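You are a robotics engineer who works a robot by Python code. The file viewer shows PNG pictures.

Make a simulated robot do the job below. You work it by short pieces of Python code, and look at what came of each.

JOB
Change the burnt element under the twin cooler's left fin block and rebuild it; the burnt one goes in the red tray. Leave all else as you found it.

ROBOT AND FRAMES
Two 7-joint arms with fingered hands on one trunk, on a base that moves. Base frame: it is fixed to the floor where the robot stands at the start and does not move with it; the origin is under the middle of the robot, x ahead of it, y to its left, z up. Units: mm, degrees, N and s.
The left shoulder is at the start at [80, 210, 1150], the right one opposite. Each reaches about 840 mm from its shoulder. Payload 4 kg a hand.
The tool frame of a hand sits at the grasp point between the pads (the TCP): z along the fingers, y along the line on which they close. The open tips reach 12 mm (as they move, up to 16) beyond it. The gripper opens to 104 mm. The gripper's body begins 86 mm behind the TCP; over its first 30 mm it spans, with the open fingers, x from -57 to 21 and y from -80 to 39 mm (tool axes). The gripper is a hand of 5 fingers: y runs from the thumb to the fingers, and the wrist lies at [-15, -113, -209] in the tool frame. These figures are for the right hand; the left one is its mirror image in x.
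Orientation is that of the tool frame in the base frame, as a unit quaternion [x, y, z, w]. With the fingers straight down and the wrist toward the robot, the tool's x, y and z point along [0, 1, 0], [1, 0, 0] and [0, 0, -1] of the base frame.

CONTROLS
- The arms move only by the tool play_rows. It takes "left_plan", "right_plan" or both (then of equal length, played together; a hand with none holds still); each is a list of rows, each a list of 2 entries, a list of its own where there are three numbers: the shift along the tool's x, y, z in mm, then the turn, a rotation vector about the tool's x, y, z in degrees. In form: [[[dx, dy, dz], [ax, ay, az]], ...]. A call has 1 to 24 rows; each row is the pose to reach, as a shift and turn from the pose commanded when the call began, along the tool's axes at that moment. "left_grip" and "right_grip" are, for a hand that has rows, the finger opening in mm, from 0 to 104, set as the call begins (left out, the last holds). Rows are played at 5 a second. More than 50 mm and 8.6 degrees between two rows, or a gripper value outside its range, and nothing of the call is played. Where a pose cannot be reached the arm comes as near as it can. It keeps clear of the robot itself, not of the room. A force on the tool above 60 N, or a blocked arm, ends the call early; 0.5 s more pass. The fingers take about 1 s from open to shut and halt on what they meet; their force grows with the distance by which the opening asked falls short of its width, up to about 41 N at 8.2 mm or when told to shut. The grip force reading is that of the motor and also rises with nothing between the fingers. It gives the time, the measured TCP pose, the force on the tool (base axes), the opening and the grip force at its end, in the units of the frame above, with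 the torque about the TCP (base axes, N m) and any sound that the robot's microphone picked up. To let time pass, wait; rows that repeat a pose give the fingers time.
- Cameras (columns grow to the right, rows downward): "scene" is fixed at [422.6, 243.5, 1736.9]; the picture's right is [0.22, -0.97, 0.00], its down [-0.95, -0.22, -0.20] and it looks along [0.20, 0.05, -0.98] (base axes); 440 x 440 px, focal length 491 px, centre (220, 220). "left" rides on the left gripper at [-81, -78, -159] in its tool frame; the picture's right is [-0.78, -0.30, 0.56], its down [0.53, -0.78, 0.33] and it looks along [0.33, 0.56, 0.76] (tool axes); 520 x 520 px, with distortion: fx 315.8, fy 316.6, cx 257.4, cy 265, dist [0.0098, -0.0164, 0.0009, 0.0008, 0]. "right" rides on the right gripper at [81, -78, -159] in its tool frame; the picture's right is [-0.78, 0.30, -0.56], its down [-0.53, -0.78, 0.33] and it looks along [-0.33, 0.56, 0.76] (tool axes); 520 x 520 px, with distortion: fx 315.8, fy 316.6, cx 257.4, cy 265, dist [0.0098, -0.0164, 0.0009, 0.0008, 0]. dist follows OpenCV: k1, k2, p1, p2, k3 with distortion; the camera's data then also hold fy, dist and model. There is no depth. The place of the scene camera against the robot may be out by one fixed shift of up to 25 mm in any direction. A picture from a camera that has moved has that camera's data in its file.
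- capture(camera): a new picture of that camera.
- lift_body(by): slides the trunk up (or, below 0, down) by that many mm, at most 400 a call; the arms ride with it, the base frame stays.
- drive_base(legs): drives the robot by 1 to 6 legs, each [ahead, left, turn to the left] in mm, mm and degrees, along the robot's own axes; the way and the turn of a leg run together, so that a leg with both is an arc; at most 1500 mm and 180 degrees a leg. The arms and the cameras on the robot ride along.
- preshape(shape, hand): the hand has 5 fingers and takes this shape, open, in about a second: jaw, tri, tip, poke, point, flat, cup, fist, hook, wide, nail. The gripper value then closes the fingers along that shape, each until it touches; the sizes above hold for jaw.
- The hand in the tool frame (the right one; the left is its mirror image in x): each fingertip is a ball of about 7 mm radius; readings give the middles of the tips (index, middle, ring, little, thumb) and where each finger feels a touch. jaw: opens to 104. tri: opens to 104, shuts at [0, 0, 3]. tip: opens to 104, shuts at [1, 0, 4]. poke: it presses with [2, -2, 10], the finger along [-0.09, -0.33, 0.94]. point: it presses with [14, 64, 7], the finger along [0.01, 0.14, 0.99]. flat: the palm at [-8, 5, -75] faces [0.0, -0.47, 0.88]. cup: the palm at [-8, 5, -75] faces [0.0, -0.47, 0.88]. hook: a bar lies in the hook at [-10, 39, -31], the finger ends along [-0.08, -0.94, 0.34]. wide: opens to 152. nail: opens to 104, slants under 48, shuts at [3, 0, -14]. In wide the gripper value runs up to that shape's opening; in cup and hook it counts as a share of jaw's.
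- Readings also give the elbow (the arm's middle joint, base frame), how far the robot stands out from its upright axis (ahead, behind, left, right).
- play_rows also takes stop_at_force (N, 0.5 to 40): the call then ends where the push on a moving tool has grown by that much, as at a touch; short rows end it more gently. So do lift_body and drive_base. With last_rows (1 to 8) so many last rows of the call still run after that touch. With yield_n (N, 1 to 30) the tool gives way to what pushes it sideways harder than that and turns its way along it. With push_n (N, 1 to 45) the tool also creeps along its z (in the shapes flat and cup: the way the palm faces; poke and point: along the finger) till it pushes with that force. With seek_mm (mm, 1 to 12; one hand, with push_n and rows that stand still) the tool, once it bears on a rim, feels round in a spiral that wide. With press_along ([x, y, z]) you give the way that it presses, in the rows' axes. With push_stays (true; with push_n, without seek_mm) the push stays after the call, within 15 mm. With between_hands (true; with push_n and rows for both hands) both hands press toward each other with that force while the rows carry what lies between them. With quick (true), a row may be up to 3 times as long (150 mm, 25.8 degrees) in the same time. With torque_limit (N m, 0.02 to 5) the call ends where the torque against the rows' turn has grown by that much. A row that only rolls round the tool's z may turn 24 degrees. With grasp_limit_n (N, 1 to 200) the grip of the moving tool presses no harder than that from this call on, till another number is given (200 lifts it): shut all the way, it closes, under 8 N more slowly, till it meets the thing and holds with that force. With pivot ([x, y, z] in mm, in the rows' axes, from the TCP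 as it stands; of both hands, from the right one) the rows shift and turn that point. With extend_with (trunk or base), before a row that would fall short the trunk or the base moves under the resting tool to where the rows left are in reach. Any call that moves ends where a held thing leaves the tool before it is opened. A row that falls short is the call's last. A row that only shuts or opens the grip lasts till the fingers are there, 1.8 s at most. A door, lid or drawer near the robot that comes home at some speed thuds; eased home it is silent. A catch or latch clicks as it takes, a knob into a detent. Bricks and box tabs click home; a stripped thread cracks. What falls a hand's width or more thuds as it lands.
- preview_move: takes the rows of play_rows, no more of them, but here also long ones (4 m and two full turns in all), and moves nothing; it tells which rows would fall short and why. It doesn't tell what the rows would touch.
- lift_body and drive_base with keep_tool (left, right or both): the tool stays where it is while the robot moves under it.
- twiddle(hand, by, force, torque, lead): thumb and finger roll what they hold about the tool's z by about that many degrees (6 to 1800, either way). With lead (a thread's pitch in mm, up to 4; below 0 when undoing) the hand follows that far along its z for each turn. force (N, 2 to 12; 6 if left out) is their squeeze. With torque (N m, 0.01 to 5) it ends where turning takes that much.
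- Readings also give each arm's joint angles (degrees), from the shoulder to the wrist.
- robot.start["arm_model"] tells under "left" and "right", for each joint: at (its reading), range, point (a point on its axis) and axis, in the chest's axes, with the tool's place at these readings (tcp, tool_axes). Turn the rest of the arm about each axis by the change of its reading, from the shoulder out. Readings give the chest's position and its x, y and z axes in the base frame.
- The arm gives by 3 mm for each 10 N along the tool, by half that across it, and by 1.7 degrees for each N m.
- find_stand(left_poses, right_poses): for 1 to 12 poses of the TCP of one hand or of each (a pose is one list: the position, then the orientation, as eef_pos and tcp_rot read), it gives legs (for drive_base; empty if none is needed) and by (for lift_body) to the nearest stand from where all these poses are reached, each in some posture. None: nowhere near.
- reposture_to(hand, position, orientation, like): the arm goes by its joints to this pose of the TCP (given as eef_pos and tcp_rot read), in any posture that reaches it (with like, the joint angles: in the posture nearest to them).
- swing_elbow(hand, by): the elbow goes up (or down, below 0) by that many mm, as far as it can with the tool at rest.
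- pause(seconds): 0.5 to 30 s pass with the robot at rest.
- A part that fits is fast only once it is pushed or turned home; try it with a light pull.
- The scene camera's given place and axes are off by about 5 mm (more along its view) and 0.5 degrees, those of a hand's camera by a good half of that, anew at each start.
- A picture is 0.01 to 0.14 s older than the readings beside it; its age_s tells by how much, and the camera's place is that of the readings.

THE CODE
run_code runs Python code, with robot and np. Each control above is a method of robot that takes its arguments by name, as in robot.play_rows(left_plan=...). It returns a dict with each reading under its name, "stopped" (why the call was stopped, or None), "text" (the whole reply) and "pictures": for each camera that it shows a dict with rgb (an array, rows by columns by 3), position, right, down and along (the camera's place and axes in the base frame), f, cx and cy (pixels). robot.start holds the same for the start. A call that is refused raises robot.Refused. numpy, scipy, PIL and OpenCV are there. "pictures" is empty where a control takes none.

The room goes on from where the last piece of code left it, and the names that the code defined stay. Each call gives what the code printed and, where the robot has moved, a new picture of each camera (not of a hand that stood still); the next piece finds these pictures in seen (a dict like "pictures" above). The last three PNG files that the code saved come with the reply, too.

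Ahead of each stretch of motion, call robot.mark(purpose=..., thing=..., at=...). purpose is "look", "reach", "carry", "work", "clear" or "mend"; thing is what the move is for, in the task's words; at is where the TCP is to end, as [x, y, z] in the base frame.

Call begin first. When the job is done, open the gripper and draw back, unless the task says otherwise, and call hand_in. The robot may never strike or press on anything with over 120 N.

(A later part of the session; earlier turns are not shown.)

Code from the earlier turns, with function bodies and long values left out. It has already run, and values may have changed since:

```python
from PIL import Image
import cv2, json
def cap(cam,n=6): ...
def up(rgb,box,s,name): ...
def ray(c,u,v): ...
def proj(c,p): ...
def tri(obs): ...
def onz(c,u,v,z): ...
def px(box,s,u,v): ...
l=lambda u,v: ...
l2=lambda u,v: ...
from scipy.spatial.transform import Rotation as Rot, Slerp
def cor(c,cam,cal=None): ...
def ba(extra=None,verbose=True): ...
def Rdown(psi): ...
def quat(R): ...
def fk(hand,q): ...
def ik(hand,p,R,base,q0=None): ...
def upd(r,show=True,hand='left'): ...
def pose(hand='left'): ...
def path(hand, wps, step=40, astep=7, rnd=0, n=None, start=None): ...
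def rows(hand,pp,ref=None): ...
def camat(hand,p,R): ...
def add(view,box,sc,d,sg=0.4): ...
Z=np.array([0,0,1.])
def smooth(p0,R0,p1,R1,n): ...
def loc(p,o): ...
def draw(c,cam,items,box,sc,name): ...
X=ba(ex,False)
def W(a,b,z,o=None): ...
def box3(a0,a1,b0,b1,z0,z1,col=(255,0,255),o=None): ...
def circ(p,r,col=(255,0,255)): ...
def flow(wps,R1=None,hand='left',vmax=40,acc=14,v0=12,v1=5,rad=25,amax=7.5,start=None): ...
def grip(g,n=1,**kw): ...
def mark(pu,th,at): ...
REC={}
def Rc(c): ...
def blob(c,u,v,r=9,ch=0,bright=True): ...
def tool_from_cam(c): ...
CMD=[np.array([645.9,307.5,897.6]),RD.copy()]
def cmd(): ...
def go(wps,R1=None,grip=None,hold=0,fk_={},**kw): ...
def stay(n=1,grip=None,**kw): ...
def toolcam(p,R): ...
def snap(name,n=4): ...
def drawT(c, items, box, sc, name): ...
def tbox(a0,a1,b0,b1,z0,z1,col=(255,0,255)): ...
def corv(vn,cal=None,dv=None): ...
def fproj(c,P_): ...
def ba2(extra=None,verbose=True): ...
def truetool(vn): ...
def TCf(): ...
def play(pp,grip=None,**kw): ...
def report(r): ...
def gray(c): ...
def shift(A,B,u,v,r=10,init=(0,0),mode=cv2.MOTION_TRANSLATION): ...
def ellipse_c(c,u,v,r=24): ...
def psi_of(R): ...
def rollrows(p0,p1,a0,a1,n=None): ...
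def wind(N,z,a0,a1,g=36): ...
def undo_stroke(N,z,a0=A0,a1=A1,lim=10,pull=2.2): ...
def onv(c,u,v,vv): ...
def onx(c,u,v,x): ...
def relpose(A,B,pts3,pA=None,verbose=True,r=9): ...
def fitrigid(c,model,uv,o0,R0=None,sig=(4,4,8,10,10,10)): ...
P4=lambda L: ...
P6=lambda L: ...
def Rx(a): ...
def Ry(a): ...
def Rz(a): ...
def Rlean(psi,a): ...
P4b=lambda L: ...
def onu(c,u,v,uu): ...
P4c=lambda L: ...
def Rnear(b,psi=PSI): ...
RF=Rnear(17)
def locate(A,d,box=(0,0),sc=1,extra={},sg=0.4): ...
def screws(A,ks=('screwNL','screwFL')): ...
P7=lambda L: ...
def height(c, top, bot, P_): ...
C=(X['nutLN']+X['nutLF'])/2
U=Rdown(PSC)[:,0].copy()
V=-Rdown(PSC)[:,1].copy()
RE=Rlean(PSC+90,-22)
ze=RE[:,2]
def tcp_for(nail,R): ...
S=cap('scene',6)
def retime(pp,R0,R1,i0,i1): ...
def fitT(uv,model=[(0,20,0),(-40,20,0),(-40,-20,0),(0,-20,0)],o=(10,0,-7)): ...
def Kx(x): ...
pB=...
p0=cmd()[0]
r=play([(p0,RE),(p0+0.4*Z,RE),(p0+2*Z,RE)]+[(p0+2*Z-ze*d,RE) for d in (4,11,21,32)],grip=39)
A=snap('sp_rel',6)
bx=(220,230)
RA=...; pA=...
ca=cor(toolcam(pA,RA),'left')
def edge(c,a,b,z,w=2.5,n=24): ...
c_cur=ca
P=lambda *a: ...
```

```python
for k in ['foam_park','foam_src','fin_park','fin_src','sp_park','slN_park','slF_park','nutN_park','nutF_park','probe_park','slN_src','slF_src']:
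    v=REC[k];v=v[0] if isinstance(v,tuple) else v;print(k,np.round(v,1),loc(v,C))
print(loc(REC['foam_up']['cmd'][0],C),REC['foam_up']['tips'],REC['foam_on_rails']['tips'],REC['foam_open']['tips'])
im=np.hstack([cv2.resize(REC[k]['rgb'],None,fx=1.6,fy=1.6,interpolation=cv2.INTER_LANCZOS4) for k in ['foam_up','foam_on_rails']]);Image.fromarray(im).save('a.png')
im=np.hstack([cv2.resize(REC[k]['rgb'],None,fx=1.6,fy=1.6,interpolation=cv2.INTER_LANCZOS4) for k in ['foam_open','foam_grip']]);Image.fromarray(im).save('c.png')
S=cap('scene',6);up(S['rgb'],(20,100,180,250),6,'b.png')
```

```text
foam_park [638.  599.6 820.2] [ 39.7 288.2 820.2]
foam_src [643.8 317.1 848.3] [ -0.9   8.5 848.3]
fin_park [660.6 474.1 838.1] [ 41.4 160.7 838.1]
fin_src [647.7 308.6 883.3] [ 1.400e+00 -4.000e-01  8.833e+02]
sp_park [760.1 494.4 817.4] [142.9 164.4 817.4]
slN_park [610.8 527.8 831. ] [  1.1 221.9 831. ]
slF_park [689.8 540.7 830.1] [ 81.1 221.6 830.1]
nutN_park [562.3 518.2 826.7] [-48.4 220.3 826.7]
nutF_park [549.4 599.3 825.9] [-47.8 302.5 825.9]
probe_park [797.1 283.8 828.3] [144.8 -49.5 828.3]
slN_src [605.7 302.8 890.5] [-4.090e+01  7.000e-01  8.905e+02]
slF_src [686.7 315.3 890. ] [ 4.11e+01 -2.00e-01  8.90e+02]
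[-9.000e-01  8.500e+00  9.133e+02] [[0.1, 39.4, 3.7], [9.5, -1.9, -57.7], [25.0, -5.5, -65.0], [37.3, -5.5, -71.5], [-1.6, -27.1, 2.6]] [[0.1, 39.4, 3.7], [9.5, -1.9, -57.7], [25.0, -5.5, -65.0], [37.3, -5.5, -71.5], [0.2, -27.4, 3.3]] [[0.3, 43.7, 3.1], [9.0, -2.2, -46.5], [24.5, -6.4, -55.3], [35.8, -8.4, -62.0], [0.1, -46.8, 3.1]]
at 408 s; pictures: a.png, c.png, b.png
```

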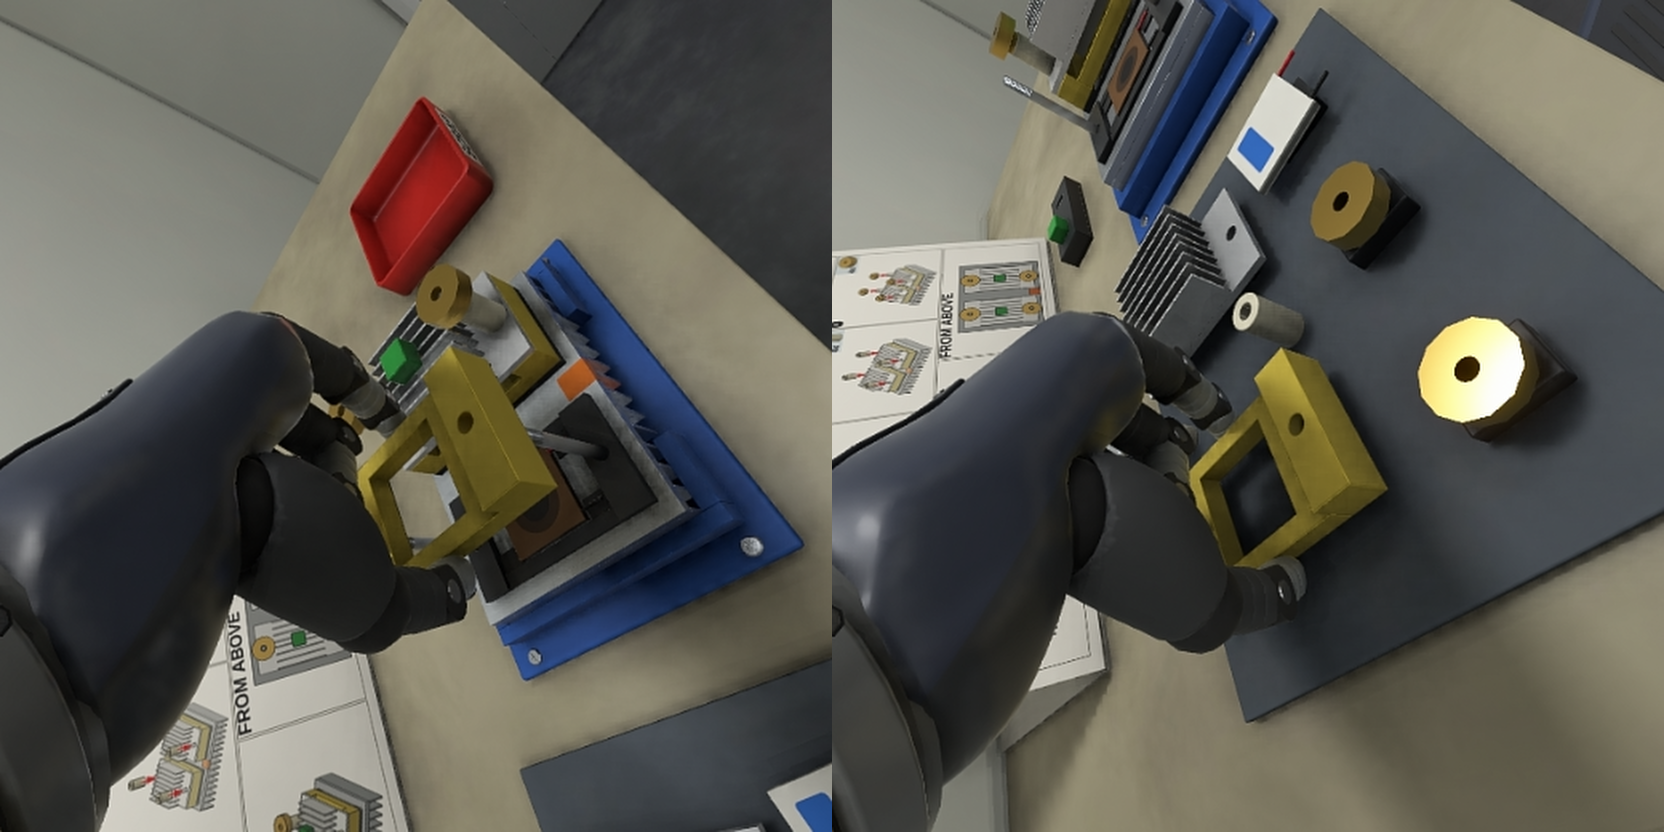

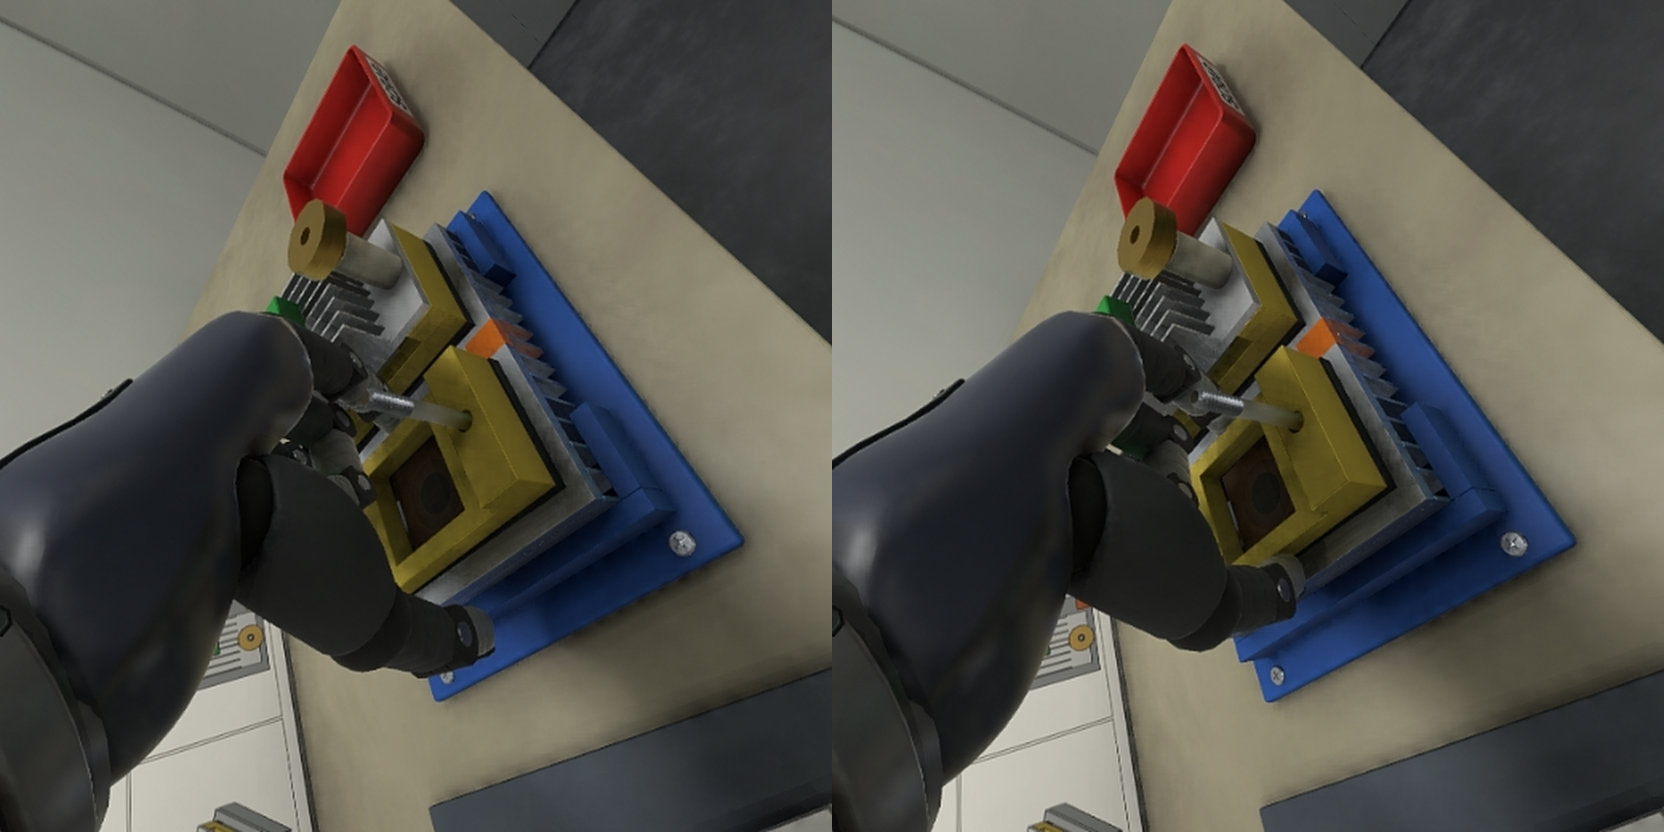

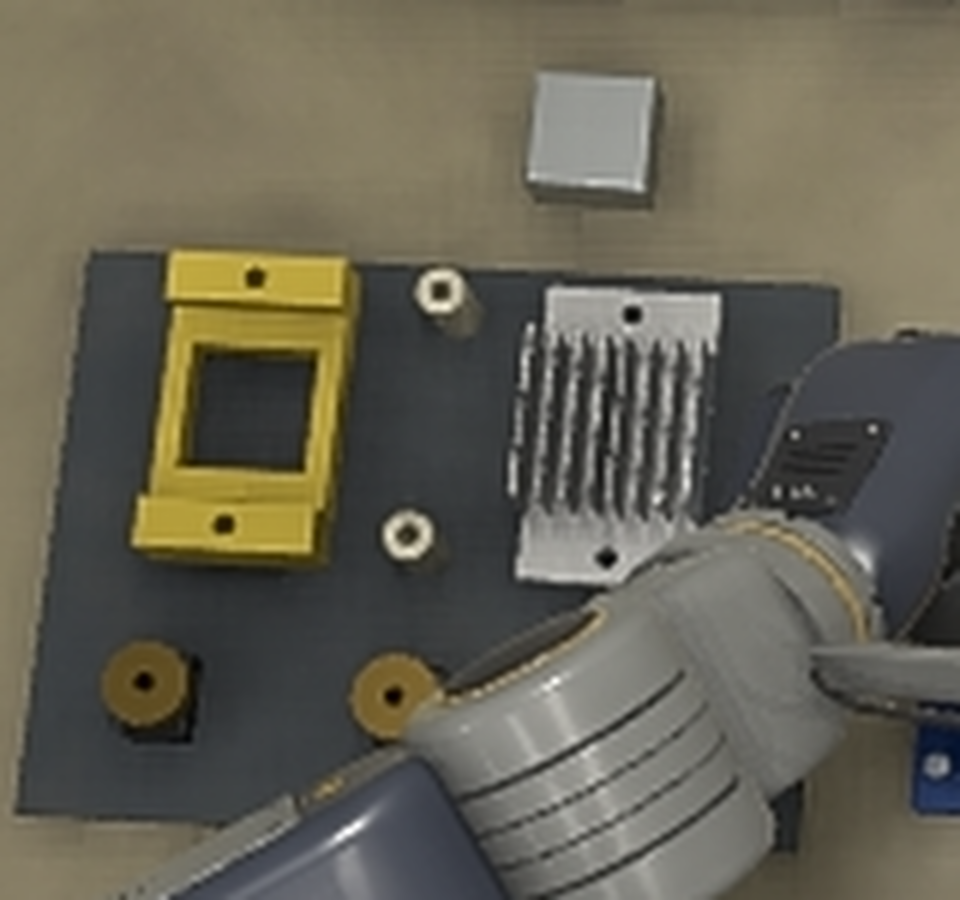

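```python
CMD[0]=pA.copy()
TF=W(39.7,288.0,822.0)
hf=TF+42*Z
mark('reach','foam frame',TF)
p0=cmd()[0]
pp=flow([W(0,45,893),W(35,260,893),hf],RF,start=cmd(),vmax=28,acc=12,v0=14,v1=6,rad=22)
pp=retime(pp,RE,RF,1,len(pp)-1)
print(len(pp),max(np.degrees(Rot.from_matrix(pp[i][1].T@pp[i+1][1]).magnitude()) for i in range(len(pp)-1)))
print([loc(a[0],C).tolist() for a in pp])
```

```text
14 9.2217089640257
[[-0.0, 30.9, 878.4], [1.5, 50.1, 888.5], [4.4, 71.5, 892.3], [7.8, 93.1, 893.0], [11.3, 114.7, 893.0], [14.9, 136.3, 893.0], [18.4, 158.0, 893.0], [21.9, 179.6, 893.0], [25.4, 201.2, 893.0], [29.0, 222.8, 893.0], [32.5, 244.5, 892.7], [35.8, 264.8, 885.9], [38.4, 280.1, 872.1], [39.7, 288.0, 864.0]]
at 408 s; pictures: none, as the robot has not moved
```

```python
pp=flow([W(0,45,893),W(35,260,893),hf],RF,start=cmd(),vmax=24,acc=12,v0=14,v1=6,rad=22)
pp=retime(pp,RE,RF,0,len(pp)-1)
print(len(pp),max(np.degrees(Rot.from_matrix(pp[i][1].T@pp[i+1][1]).magnitude()) for i in range(len(pp)-1)))
r=play(pp)
r=upd(robot.preshape(shape='tip',hand='left'),False)
A=snap('foam2_hov',6);up(A['rgb'],(0,0,520,520),2,'a.png')
```

```text
14 8.536706975203726
t 411.3 stop=None cmd [638.  599.4 864. ] meas-cmd [ 1.1  1.2 -1.6] rot [-0.39 -0.1  -0.38] F [1.1, -0.1, 0.4] T [0.02, 0.01, 0.01] gap 40.5 gf 0.1
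at 412 s; pictures: scene, left, a.png
```

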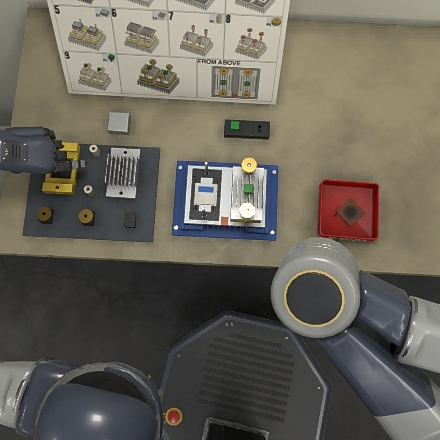

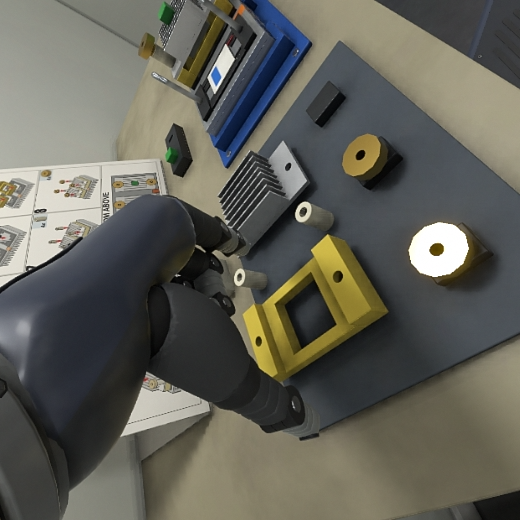

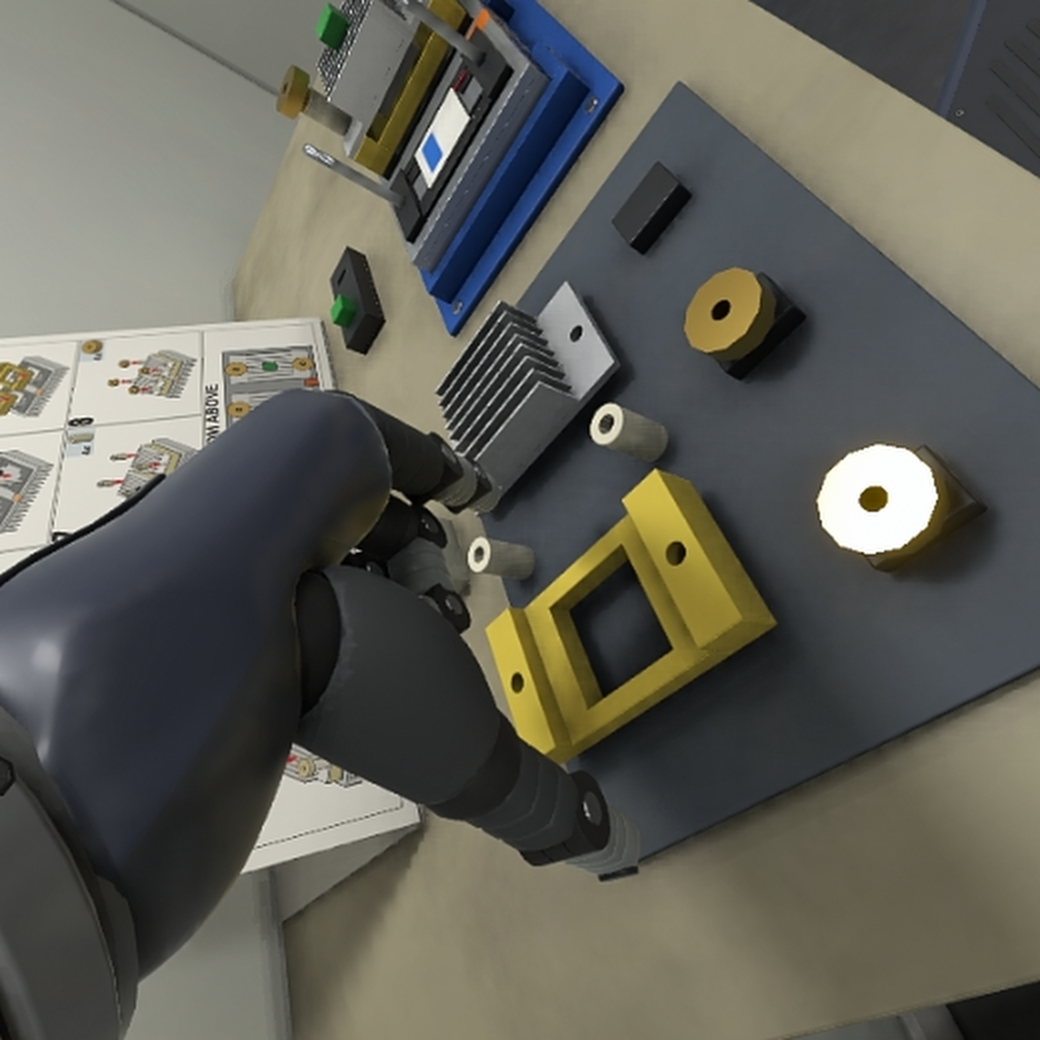

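```python
ex=screws(A)
pA,RA=locate(A,dict(matNR=(679,81),studF=(305,149)),(0,0),2,extra=ex)
ca=cor(toolcam(pA,RA),'left')
hN=blob(A,338,276,r=8,ch=0,bright=False);hF=blob(A,258.5,340.5,r=6,ch=0,bright=False)
print(hN,hF)
for z in (832,833,834): 
    a,b=onz(ca,*hN,z),onz(ca,*hF,z);print(z,loc(a,C),loc(b,C),np.linalg.norm(a-b))
for nm,uv,z in [('nutN',(360.3,154.5),828),('nutF',(436.5,249),827.5),('slN',(303,212),833),('slF',(239.5,277),833),('finhole',(287.8,166.3),818.8)]:
    print(nm,loc(onz(ca,*blob(A,*uv,r=5,bright=False),z),C))
up(A['rgb'],(230,220,400,390),6,'a.png')
```

```text
rms 0.86 true [ 40.5 287.8 864.3] true-cmd [ 0.82 -0.08  0.27] [-0.44  0.05 -0.21]
[337.31 276.39] [258.22 340.89]
832 [  1.2 279.6 832. ] [ 83.5 279.3 832. ] 82.36461618923512
833 [7.000e-01 2.802e+02 8.330e+02] [ 82.5 279.8 833. ] 81.85505482253379
834 [1.000e-01 2.808e+02 8.340e+02] [ 81.5 280.3 834. ] 81.32957641596319
nutN [-50.8 221.3 828. ]
nutF [-50.2 299.4 827.5]
slN [  0.  223.5 833. ]
slF [ 78.9 223.  833. ]
finhole [-6.000e-01  1.633e+02  8.188e+02]
at 412 s; pictures: a.png
```

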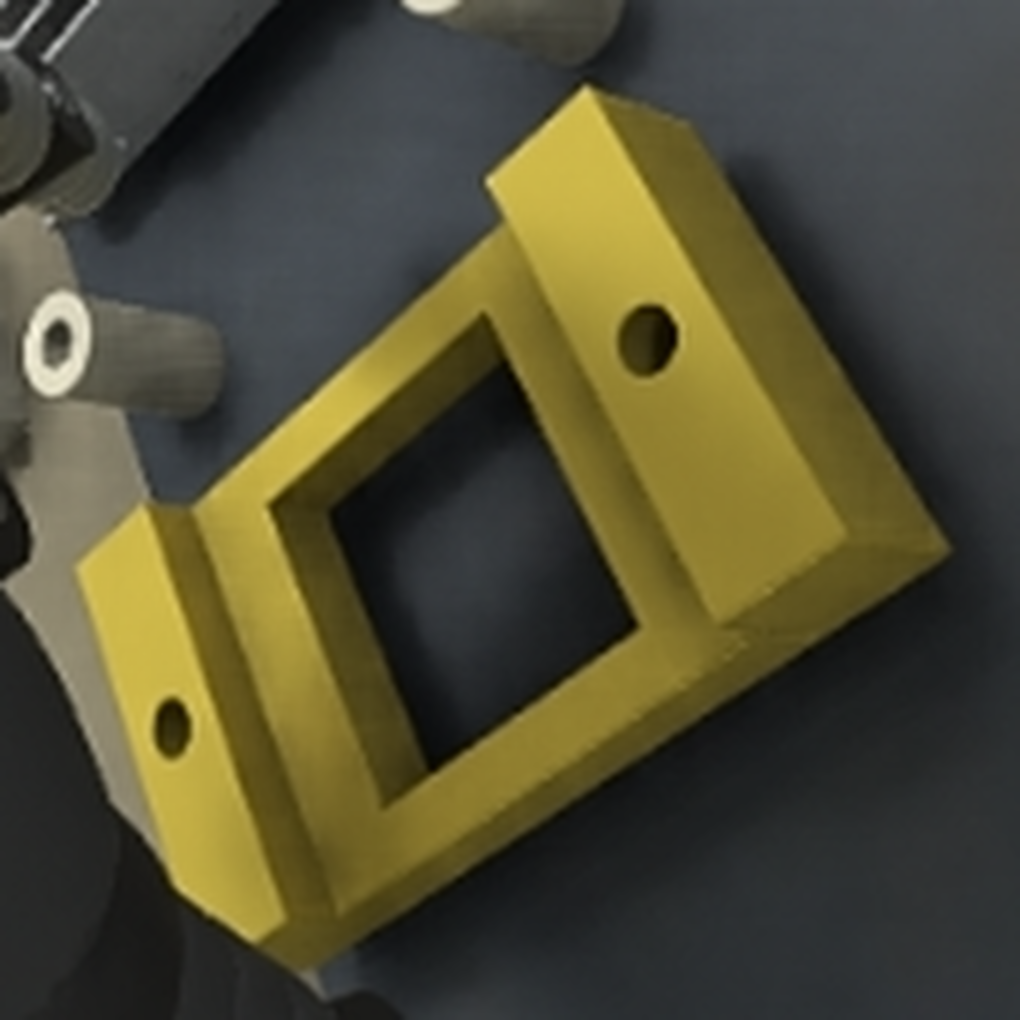

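```python
CMD[0],CMD[1]=pA.copy(),RA.copy()
TF=W(40.6,285.8,822.0)
mark('reach','foam frame',TF)
r=play([(TF+d*Z+(pA-TF)*[1,1,0]*k,RF) for d,k in ((38,.7),(30,.3),(20,0),(11,0),(4,0),(0,0))],grip=77)
print(r['left_fingertips'],r['left_touch'] if 'left_touch' in r else None)
B=snap('foam2_open',4)
r=stay(8,grip=0,grasp_limit_n=7)
print(r['left_fingertips'],r.get('left_touch'))
B2=snap('foam2_grip',4)
im=np.hstack([cv2.resize(c['rgb'][180:440,190:400],None,fx=4,fy=4,interpolation=cv2.INTER_LANCZOS4) for c in [B,B2]]);Image.fromarray(im).save('a.png')
```

```text
t 413.7 stop=None cmd [639.3 597.4 822. ] meas-cmd [-0.2  0.9 -1.6] rot [0.34 0.07 0.08] F [-0.2, -0.2, 0.7] T [-0.01, 0.01, 0.0] gap 77.1 gf 0.0
[[0.0, 45.3, 4.3], [9.2, -3.9, -48.4], [24.6, -6.4, -55.2], [35.9, -8.9, -62.2], [-0.1, -46.5, 2.9]] None
t 416.3 stop=None cmd [639.3 597.4 822. ] meas-cmd [-0.3  0.8 -1.3] rot [0.34 0.07 0.08] F [-0.08, -0.07, 0.05] T [0.0, 0.02, 0.0] gap 51.2 gf 7.2
    {'left_touch': [[2.1, 29.1, 4.4], None, None, None, [-0.1, -27.2, 2.8]]}
[[0.9, 34.3, 4.2], [9.0, -2.4, -57.6], [25.4, -4.9, -65.2], [35.9, -6.0, -70.1], [0.6, -33.0, 2.8]] [[2.1, 29.1, 4.4], None, None, None, [-0.1, -27.2, 2.8]]
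at 416 s; pictures: scene, left, a.png
```

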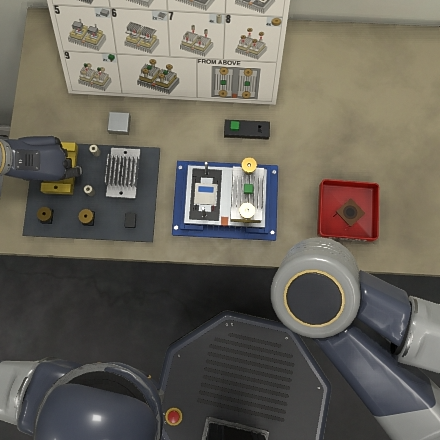

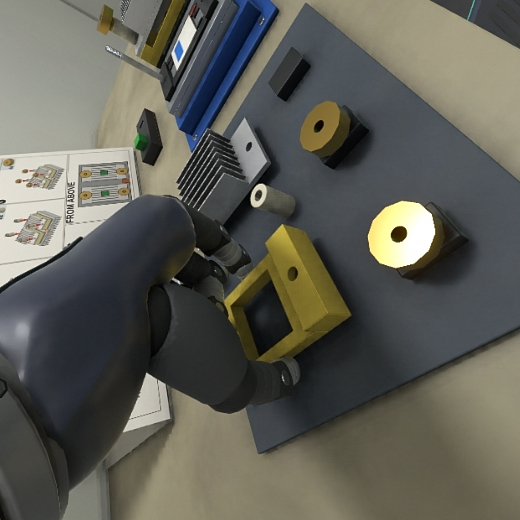

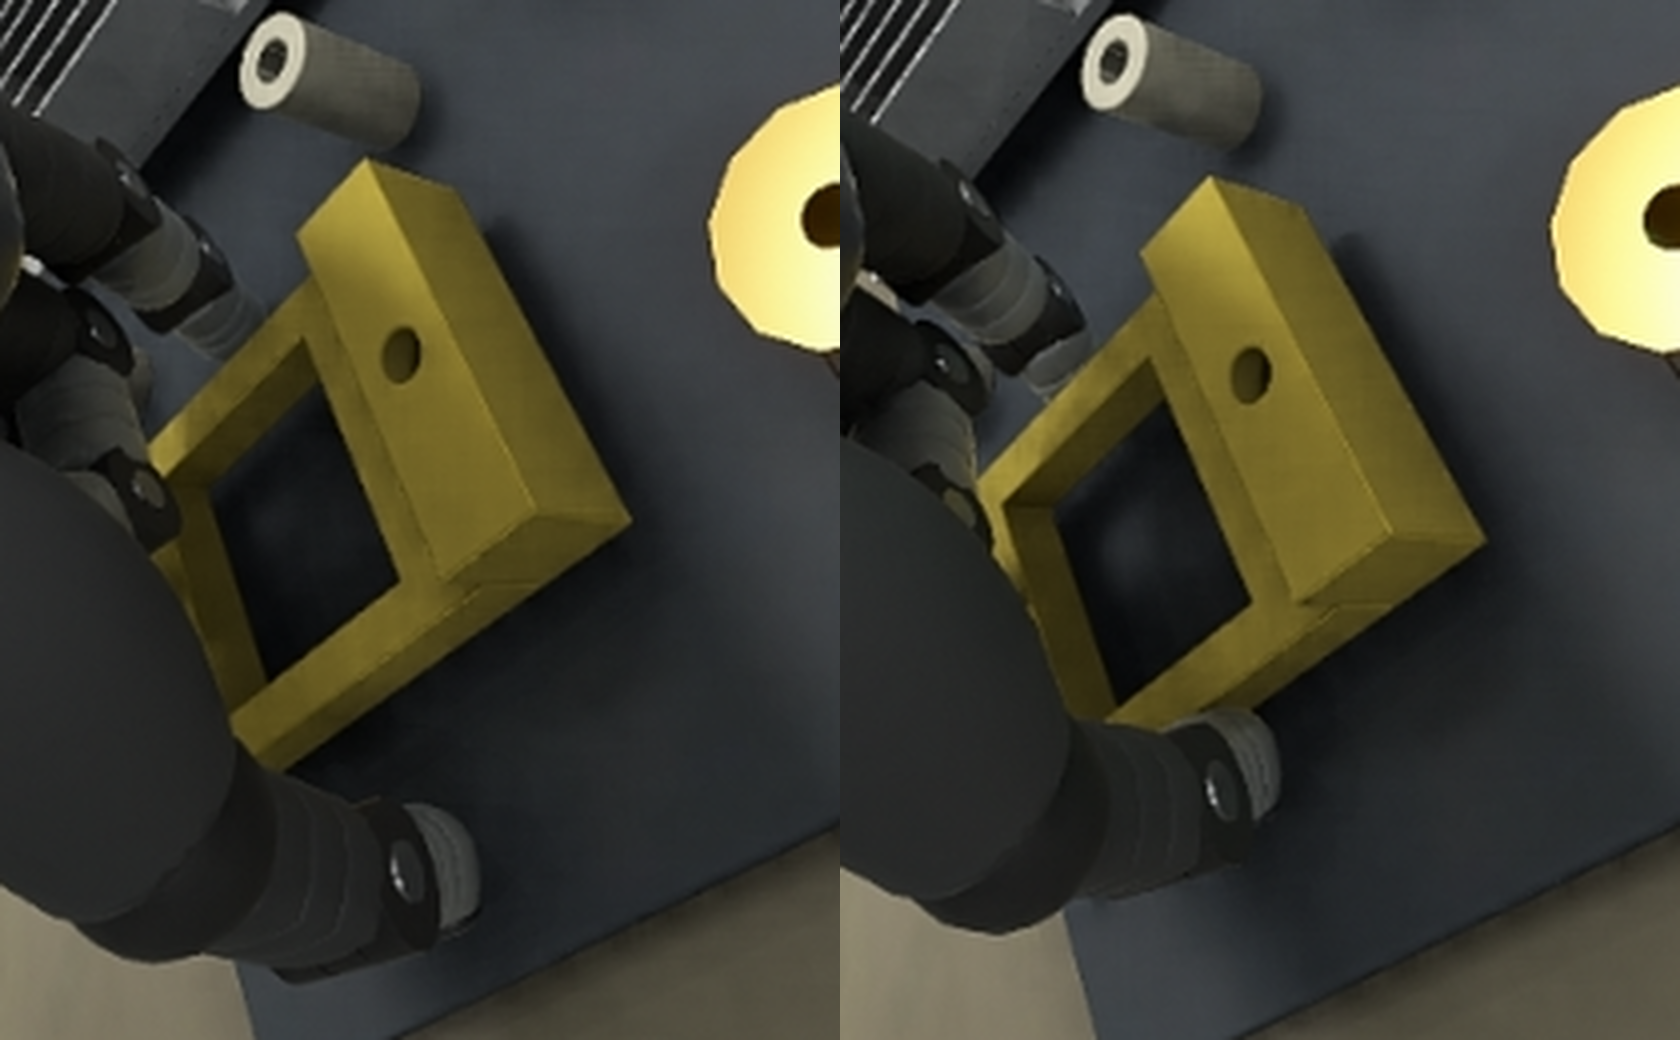

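```python
T=TCf()
for nm,(a,b) in [('PIP',(128,190)),('DIP',(222,285))]:
    for xx in(-8,-10): print(nm,onx(T,*px((190,180),4,a,b),xx))
p0=cmd()[0]
mark('carry','foam frame',W(-1,0.6,852))
hv=W(-1.0,0.6,915)
pp=flow([(p0+10*Z,8),p0+45*Z,W(10,130,926),W(-1,0.6,926),hv],RF,start=cmd(),vmax=38,acc=12,v0=4,v1=5,rad=22)
print([loc(a[0],C).tolist() for a in pp])
r=play(pp)
print(r['left_fingertips'],r.get('left_touch'))
B3=snap('foam2_over',6)
im=np.hstack([cv2.resize(c['rgb'][150:450,190:440],None,fx=3.4,fy=3.4,interpolation=cv2.INTER_LANCZOS4) for c in [REC['foam_up'],B3]]);Image.fromarray(im).save('a.png')
```

```text
PIP [ -8.   52.8 -28.9]
PIP [-10.   49.  -32.5]
DIP [-8.  43.2 -8.8]
DIP [-10.   39.8 -13.1]
[[40.6, 285.8, 829.1], [40.6, 285.8, 839.0], [39.8, 281.7, 858.4], [35.8, 261.3, 875.2], [30.9, 236.2, 885.8], [24.5, 203.8, 898.1], [17.9, 170.1, 910.8], [12.6, 142.5, 920.8], [9.1, 116.0, 924.9], [6.5, 89.1, 926.0], [3.9, 57.7, 926.0], [1.1, 25.1, 926.0], [-0.7, 3.8, 923.9], [-1.0, 0.6, 915.0]]
t 419.5 stop=None cmd [645.1 309.2 915. ] meas-cmd [ 0.6  1.6 -3.3] rot [0.32 0.07 0.19] F [-0.4, 0.8, 0.4] T [-0.01, 0.02, -0.05] gap 51.2 gf 6.6
    {'left_touch': [[-0.7, 28.7, 4.2], None, None, None, [-0.1, -26.7, 3.1]]}
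[[-0.5, 32.7, 3.8], [9.0, -2.4, -57.6], [24.2, -4.9, -65.8], [36.8, -6.0, -70.6], [0.6, -33.0, 2.8]] [[-0.7, 28.7, 4.2], None, None, None, [-0.1, -26.7, 3.1]]
at 420 s; pictures: scene, left, a.png
```

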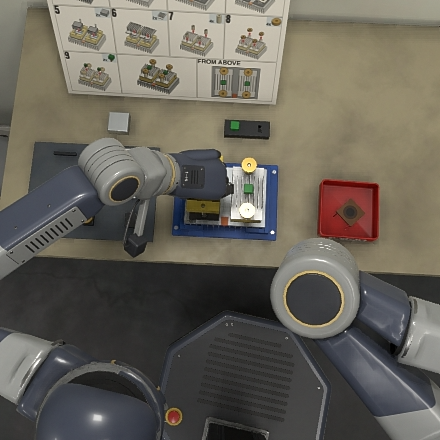

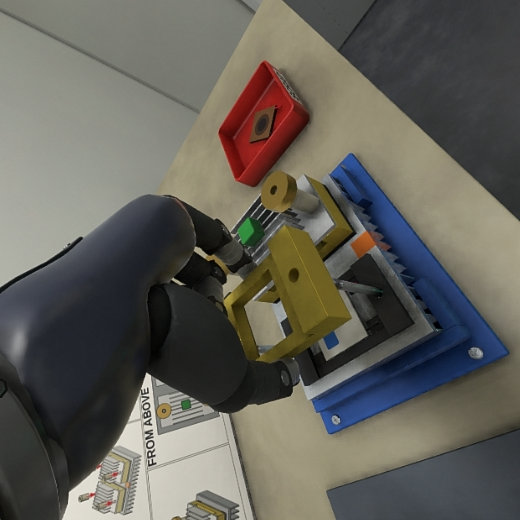

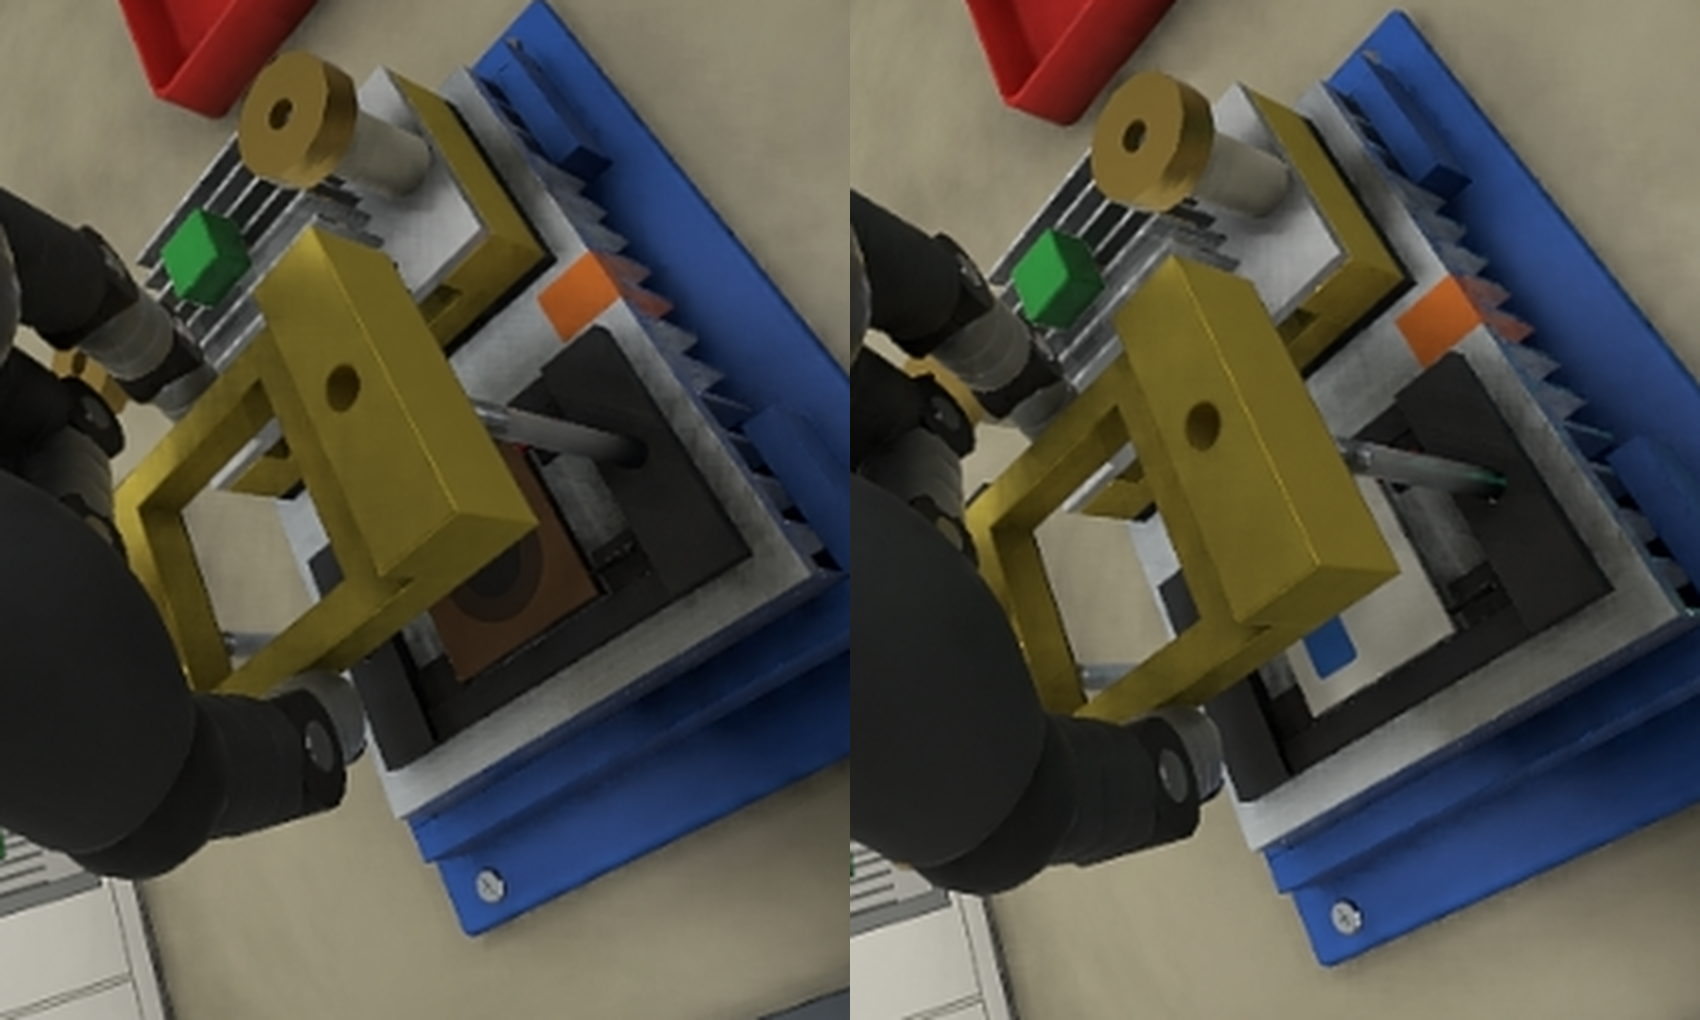

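```python
up(B3['rgb'],(215,215,365,375),6.5,'a.png')
up(REC['foam2_grip']['rgb'],(215,215,365,375),6.5,'b.png')
ex=screws(B3);print(ex)
cb=cor(B3,'left')
for k in ['nutRN','orange','greenR','hsNL','hsFL','gNL','gFL','studN','studF']: print(k,proj(cb,X[k]).round(1))
```

```text
{'screwNL': array([475.27, 352.5 ]), 'screwFL': array([335.28, 419.71])}
nutRN [273.4 189.8]
orange [363.5 243.3]
greenR [246.5 231. ]
hsNL [432.3 329.3]
hsFL [308.5 398.9]
gNL [412.4 322.8]
gFL [305.9 384.7]
studN [322.4 280.2]
studF [241.9 348.4]
at 420 s; pictures: a.png, b.png
```

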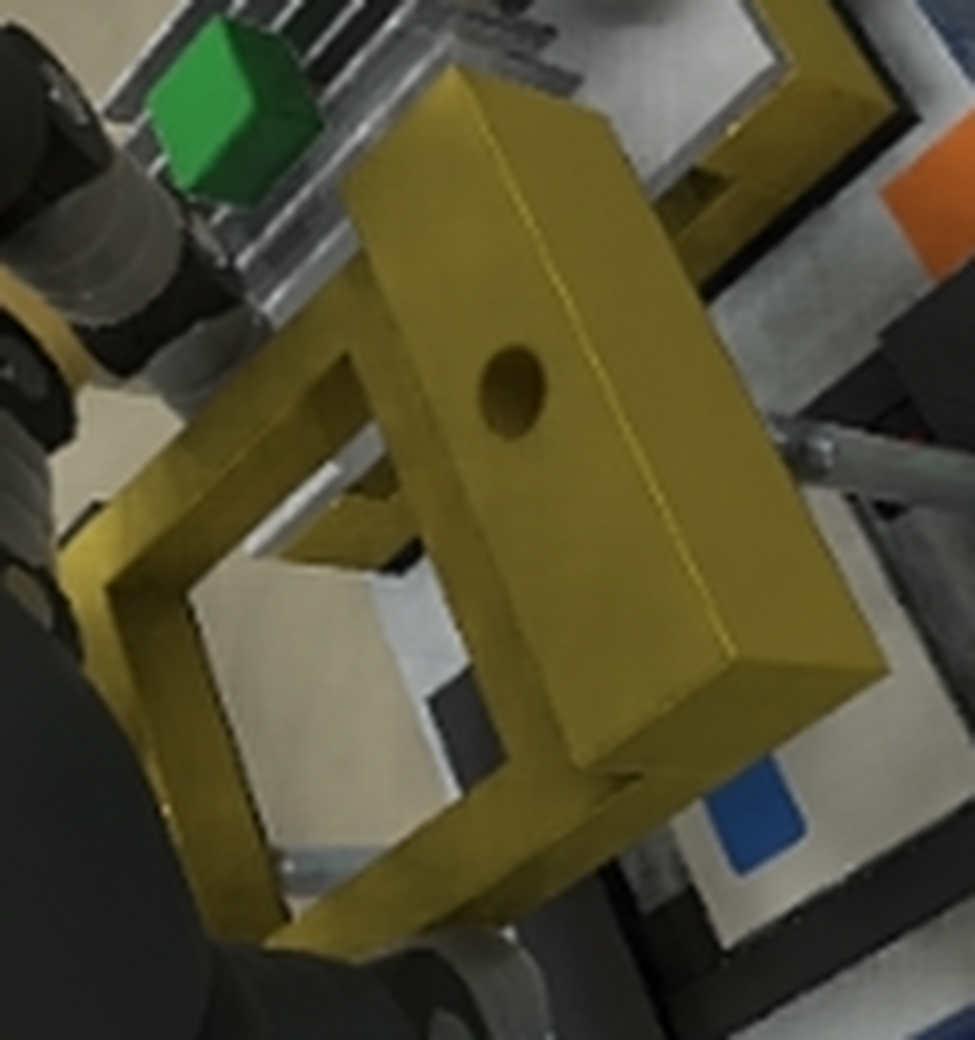

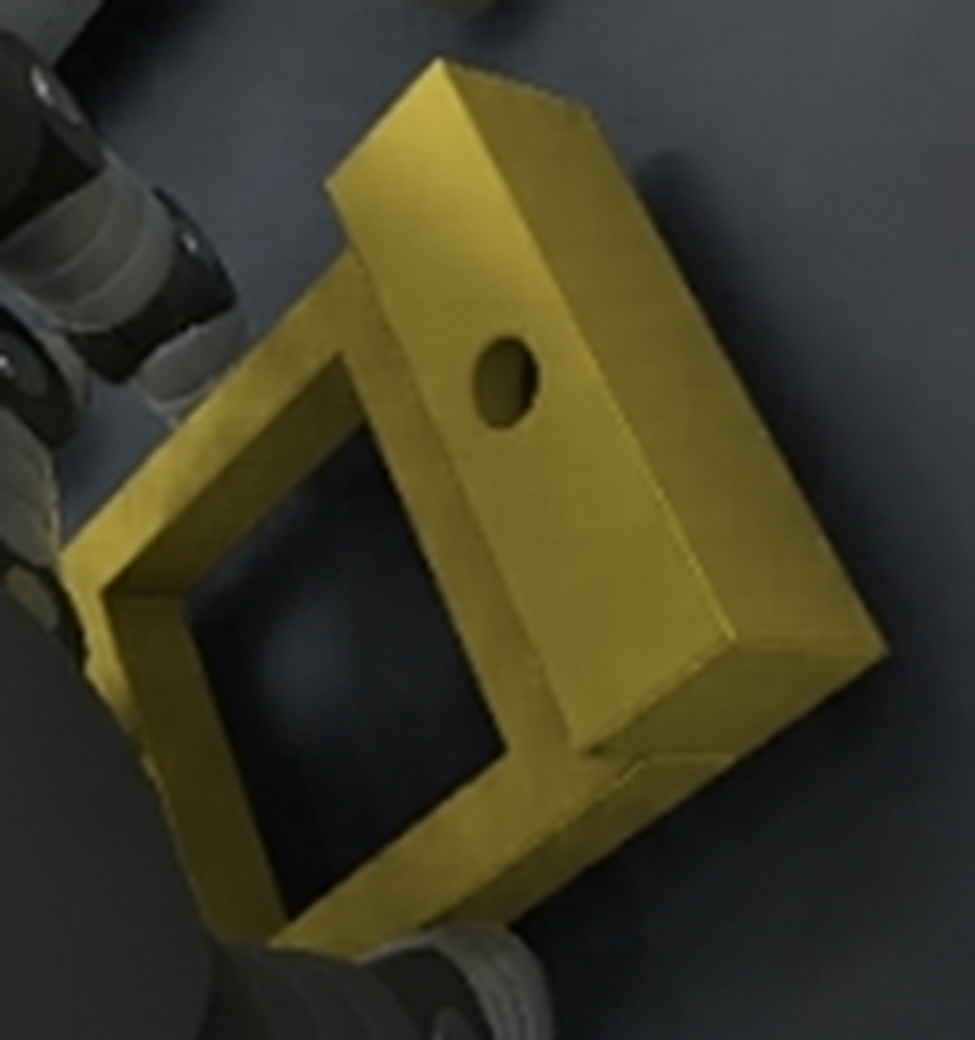

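```python
A=REC['foam2_hov'];ca=cor(toolcam(*A['true']),'left')
zs_=dict(a=833.1,b=833.1,c=833.1,d=833.1,e=812.6,f=812.6,wNR=824.5,wFR=824.5,wNL=824.5,wFRb=812.6,h=833.1)
pa=dict(a=(588,84),b=(486,181),c=(718,622),d=(849,531),e=(690,122),f=(952,548),wNR=(485,312),wFR=(270,502),wNL=(638,623),wFRb=(330,514),h=(648,340))
hn=onz(ca,*px((230,220),6,648,340),833.1);hf_=onz(ca,*px((230,220),6,172,728),833.1)
o=(hn+hf_)/2;ux=(hf_-hn)/np.linalg.norm(hf_-hn);vy=np.cross(Z,ux);print(np.linalg.norm(hf_-hn))
FM={k:np.array([(onz(ca,*px((230,220),6,*pa[k]),zs_[k])-o)@ux,(onz(ca,*px((230,220),6,*pa[k]),zs_[k])-o)@vy,zs_[k]-812.6]) for k in pa}
print({k:v.round(1).tolist() for k,v in FM.items()})
FN=dict(a=(-49,-28,20.5),b=(-33,-28,20.5),c=(-33,28,20.5),d=(-49,28,20.5),e=(-49,-28,0),f=(-49,28,0),wNR=(-20.6,-20.6,12),wFR=(20.6,-20.6,12),wNL=(-20.6,20.6,12),wFRb=(20.6,-20.6,0),h=(-41,0,20.5))
pb=dict(a=(454,62),b=(340,186),c=(578,766),d=(735,657),e=(606,116),f=(890,671),wNR=(348,351),wFR=(105,587),wNL=(507,759),wFRb=(189,594),h=(512,391))
pg=dict(a=(441,56),b=(325,184),c=(578,750),d=(735,635),e=(591,109),f=(890,652),wNR=(340,351),wFR=(102,593),wNL=(508,751),wFRb=(184,598),h=(505,381))
ex=screws(B3);ex['nutRN']=blob(B3,273.5,189.5,r=5,bright=False);ex['orange']=(363,244)
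pB,RB=locate(B3,{},extra=ex)
def foamfit(pose_,pts,z0,bx=(215,215),sc=6.5,o=(0,0)):
    c=cor(toolcam(*pose_),'left')
    for M in (FM,FN):
        x,e=fitrigid(c,[M[k] for k in pts],[px(bx,sc,*pts[k]) for k in pts],W(*o,z0),sig=(3,3,2,4,4,4))
        Rr=np.array([U,V,Z]).T@Rot.from_rotvec(np.radians(x[3:])).as_matrix();oo=W(o[0]+x[0],o[1]+x[1],z0+x[2])
        print(x,e,'holes',loc(oo+Rr@[-41,0,0],C),loc(oo+Rr@[41,0,0],C))
foamfit((pB,RB),pb,905.5)
G_=REC['foam2_grip'];eg=screws(G_,('screwNL',));pG=locate(G_,dict(matNR=(305,4)),extra=eg)
foamfit(pG,pg,812.6,o=(41.6,285))
```

```text
82.03657720797473
{'a': [-49.1, -28.2, 20.5], 'b': [-32.9, -28.0, 20.5], 'c': [-33.5, 27.7, 20.5], 'd': [-49.5, 27.6, 20.5], 'e': [-48.2, -29.4, 0.0], 'f': [-48.6, 27.0, 0.0], 'wNR': [-20.2, -20.8, 11.9], 'wFR': [20.4, -20.8, 11.9], 'wNL': [-20.4, 19.9, 11.9], 'wFRb': [21.6, -20.9, 0.0], 'h': [-41.0, -0.0, 20.5]}
rms 0.33 true [ -1.1   1.3 913.4] true-cmd [-0.16  0.65 -1.62] [0.29 0.04 0.15]
[-0.5  -0.02 -0.59  0.01 -0.32 -1.22] 0.31 holes [-4.150e+01  9.000e-01  9.047e+02] [ 4.050e+01 -9.000e-01  9.051e+02]
[ 0.52 -1.14 -1.56 -0.6  -0.75 -0.9 ] 0.41 holes [-4.050e+01 -5.000e-01  9.034e+02] [ 41.5  -1.8 904.5]
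rms 1.09 true [ 40.  285.6 822.1] true-cmd [-0.55 -0.25  0.14] [0.28 0.04 0.17]
[-1.04 -0.77  1.27 -0.44 -0.25  0.23] 0.32 holes [-4.000e-01  2.841e+02  8.137e+02] [ 81.6 284.4 814. ]
[-0.   -1.89  0.3  -1.04 -0.7   0.57] 0.43 holes [6.000e-01 2.827e+02 8.124e+02] [ 82.6 283.5 813.4]
at 420 s; pictures: none, as the robot has not moved
```

```python
up(REC['foam_grip']['rgb'],(215,205,365,365),6.5,'a.png')
up(REC['foam_up']['rgb'],(215,205,365,365),6.5,'b.png')
```

```text
at 420 s; pictures: a.png, b.png
```

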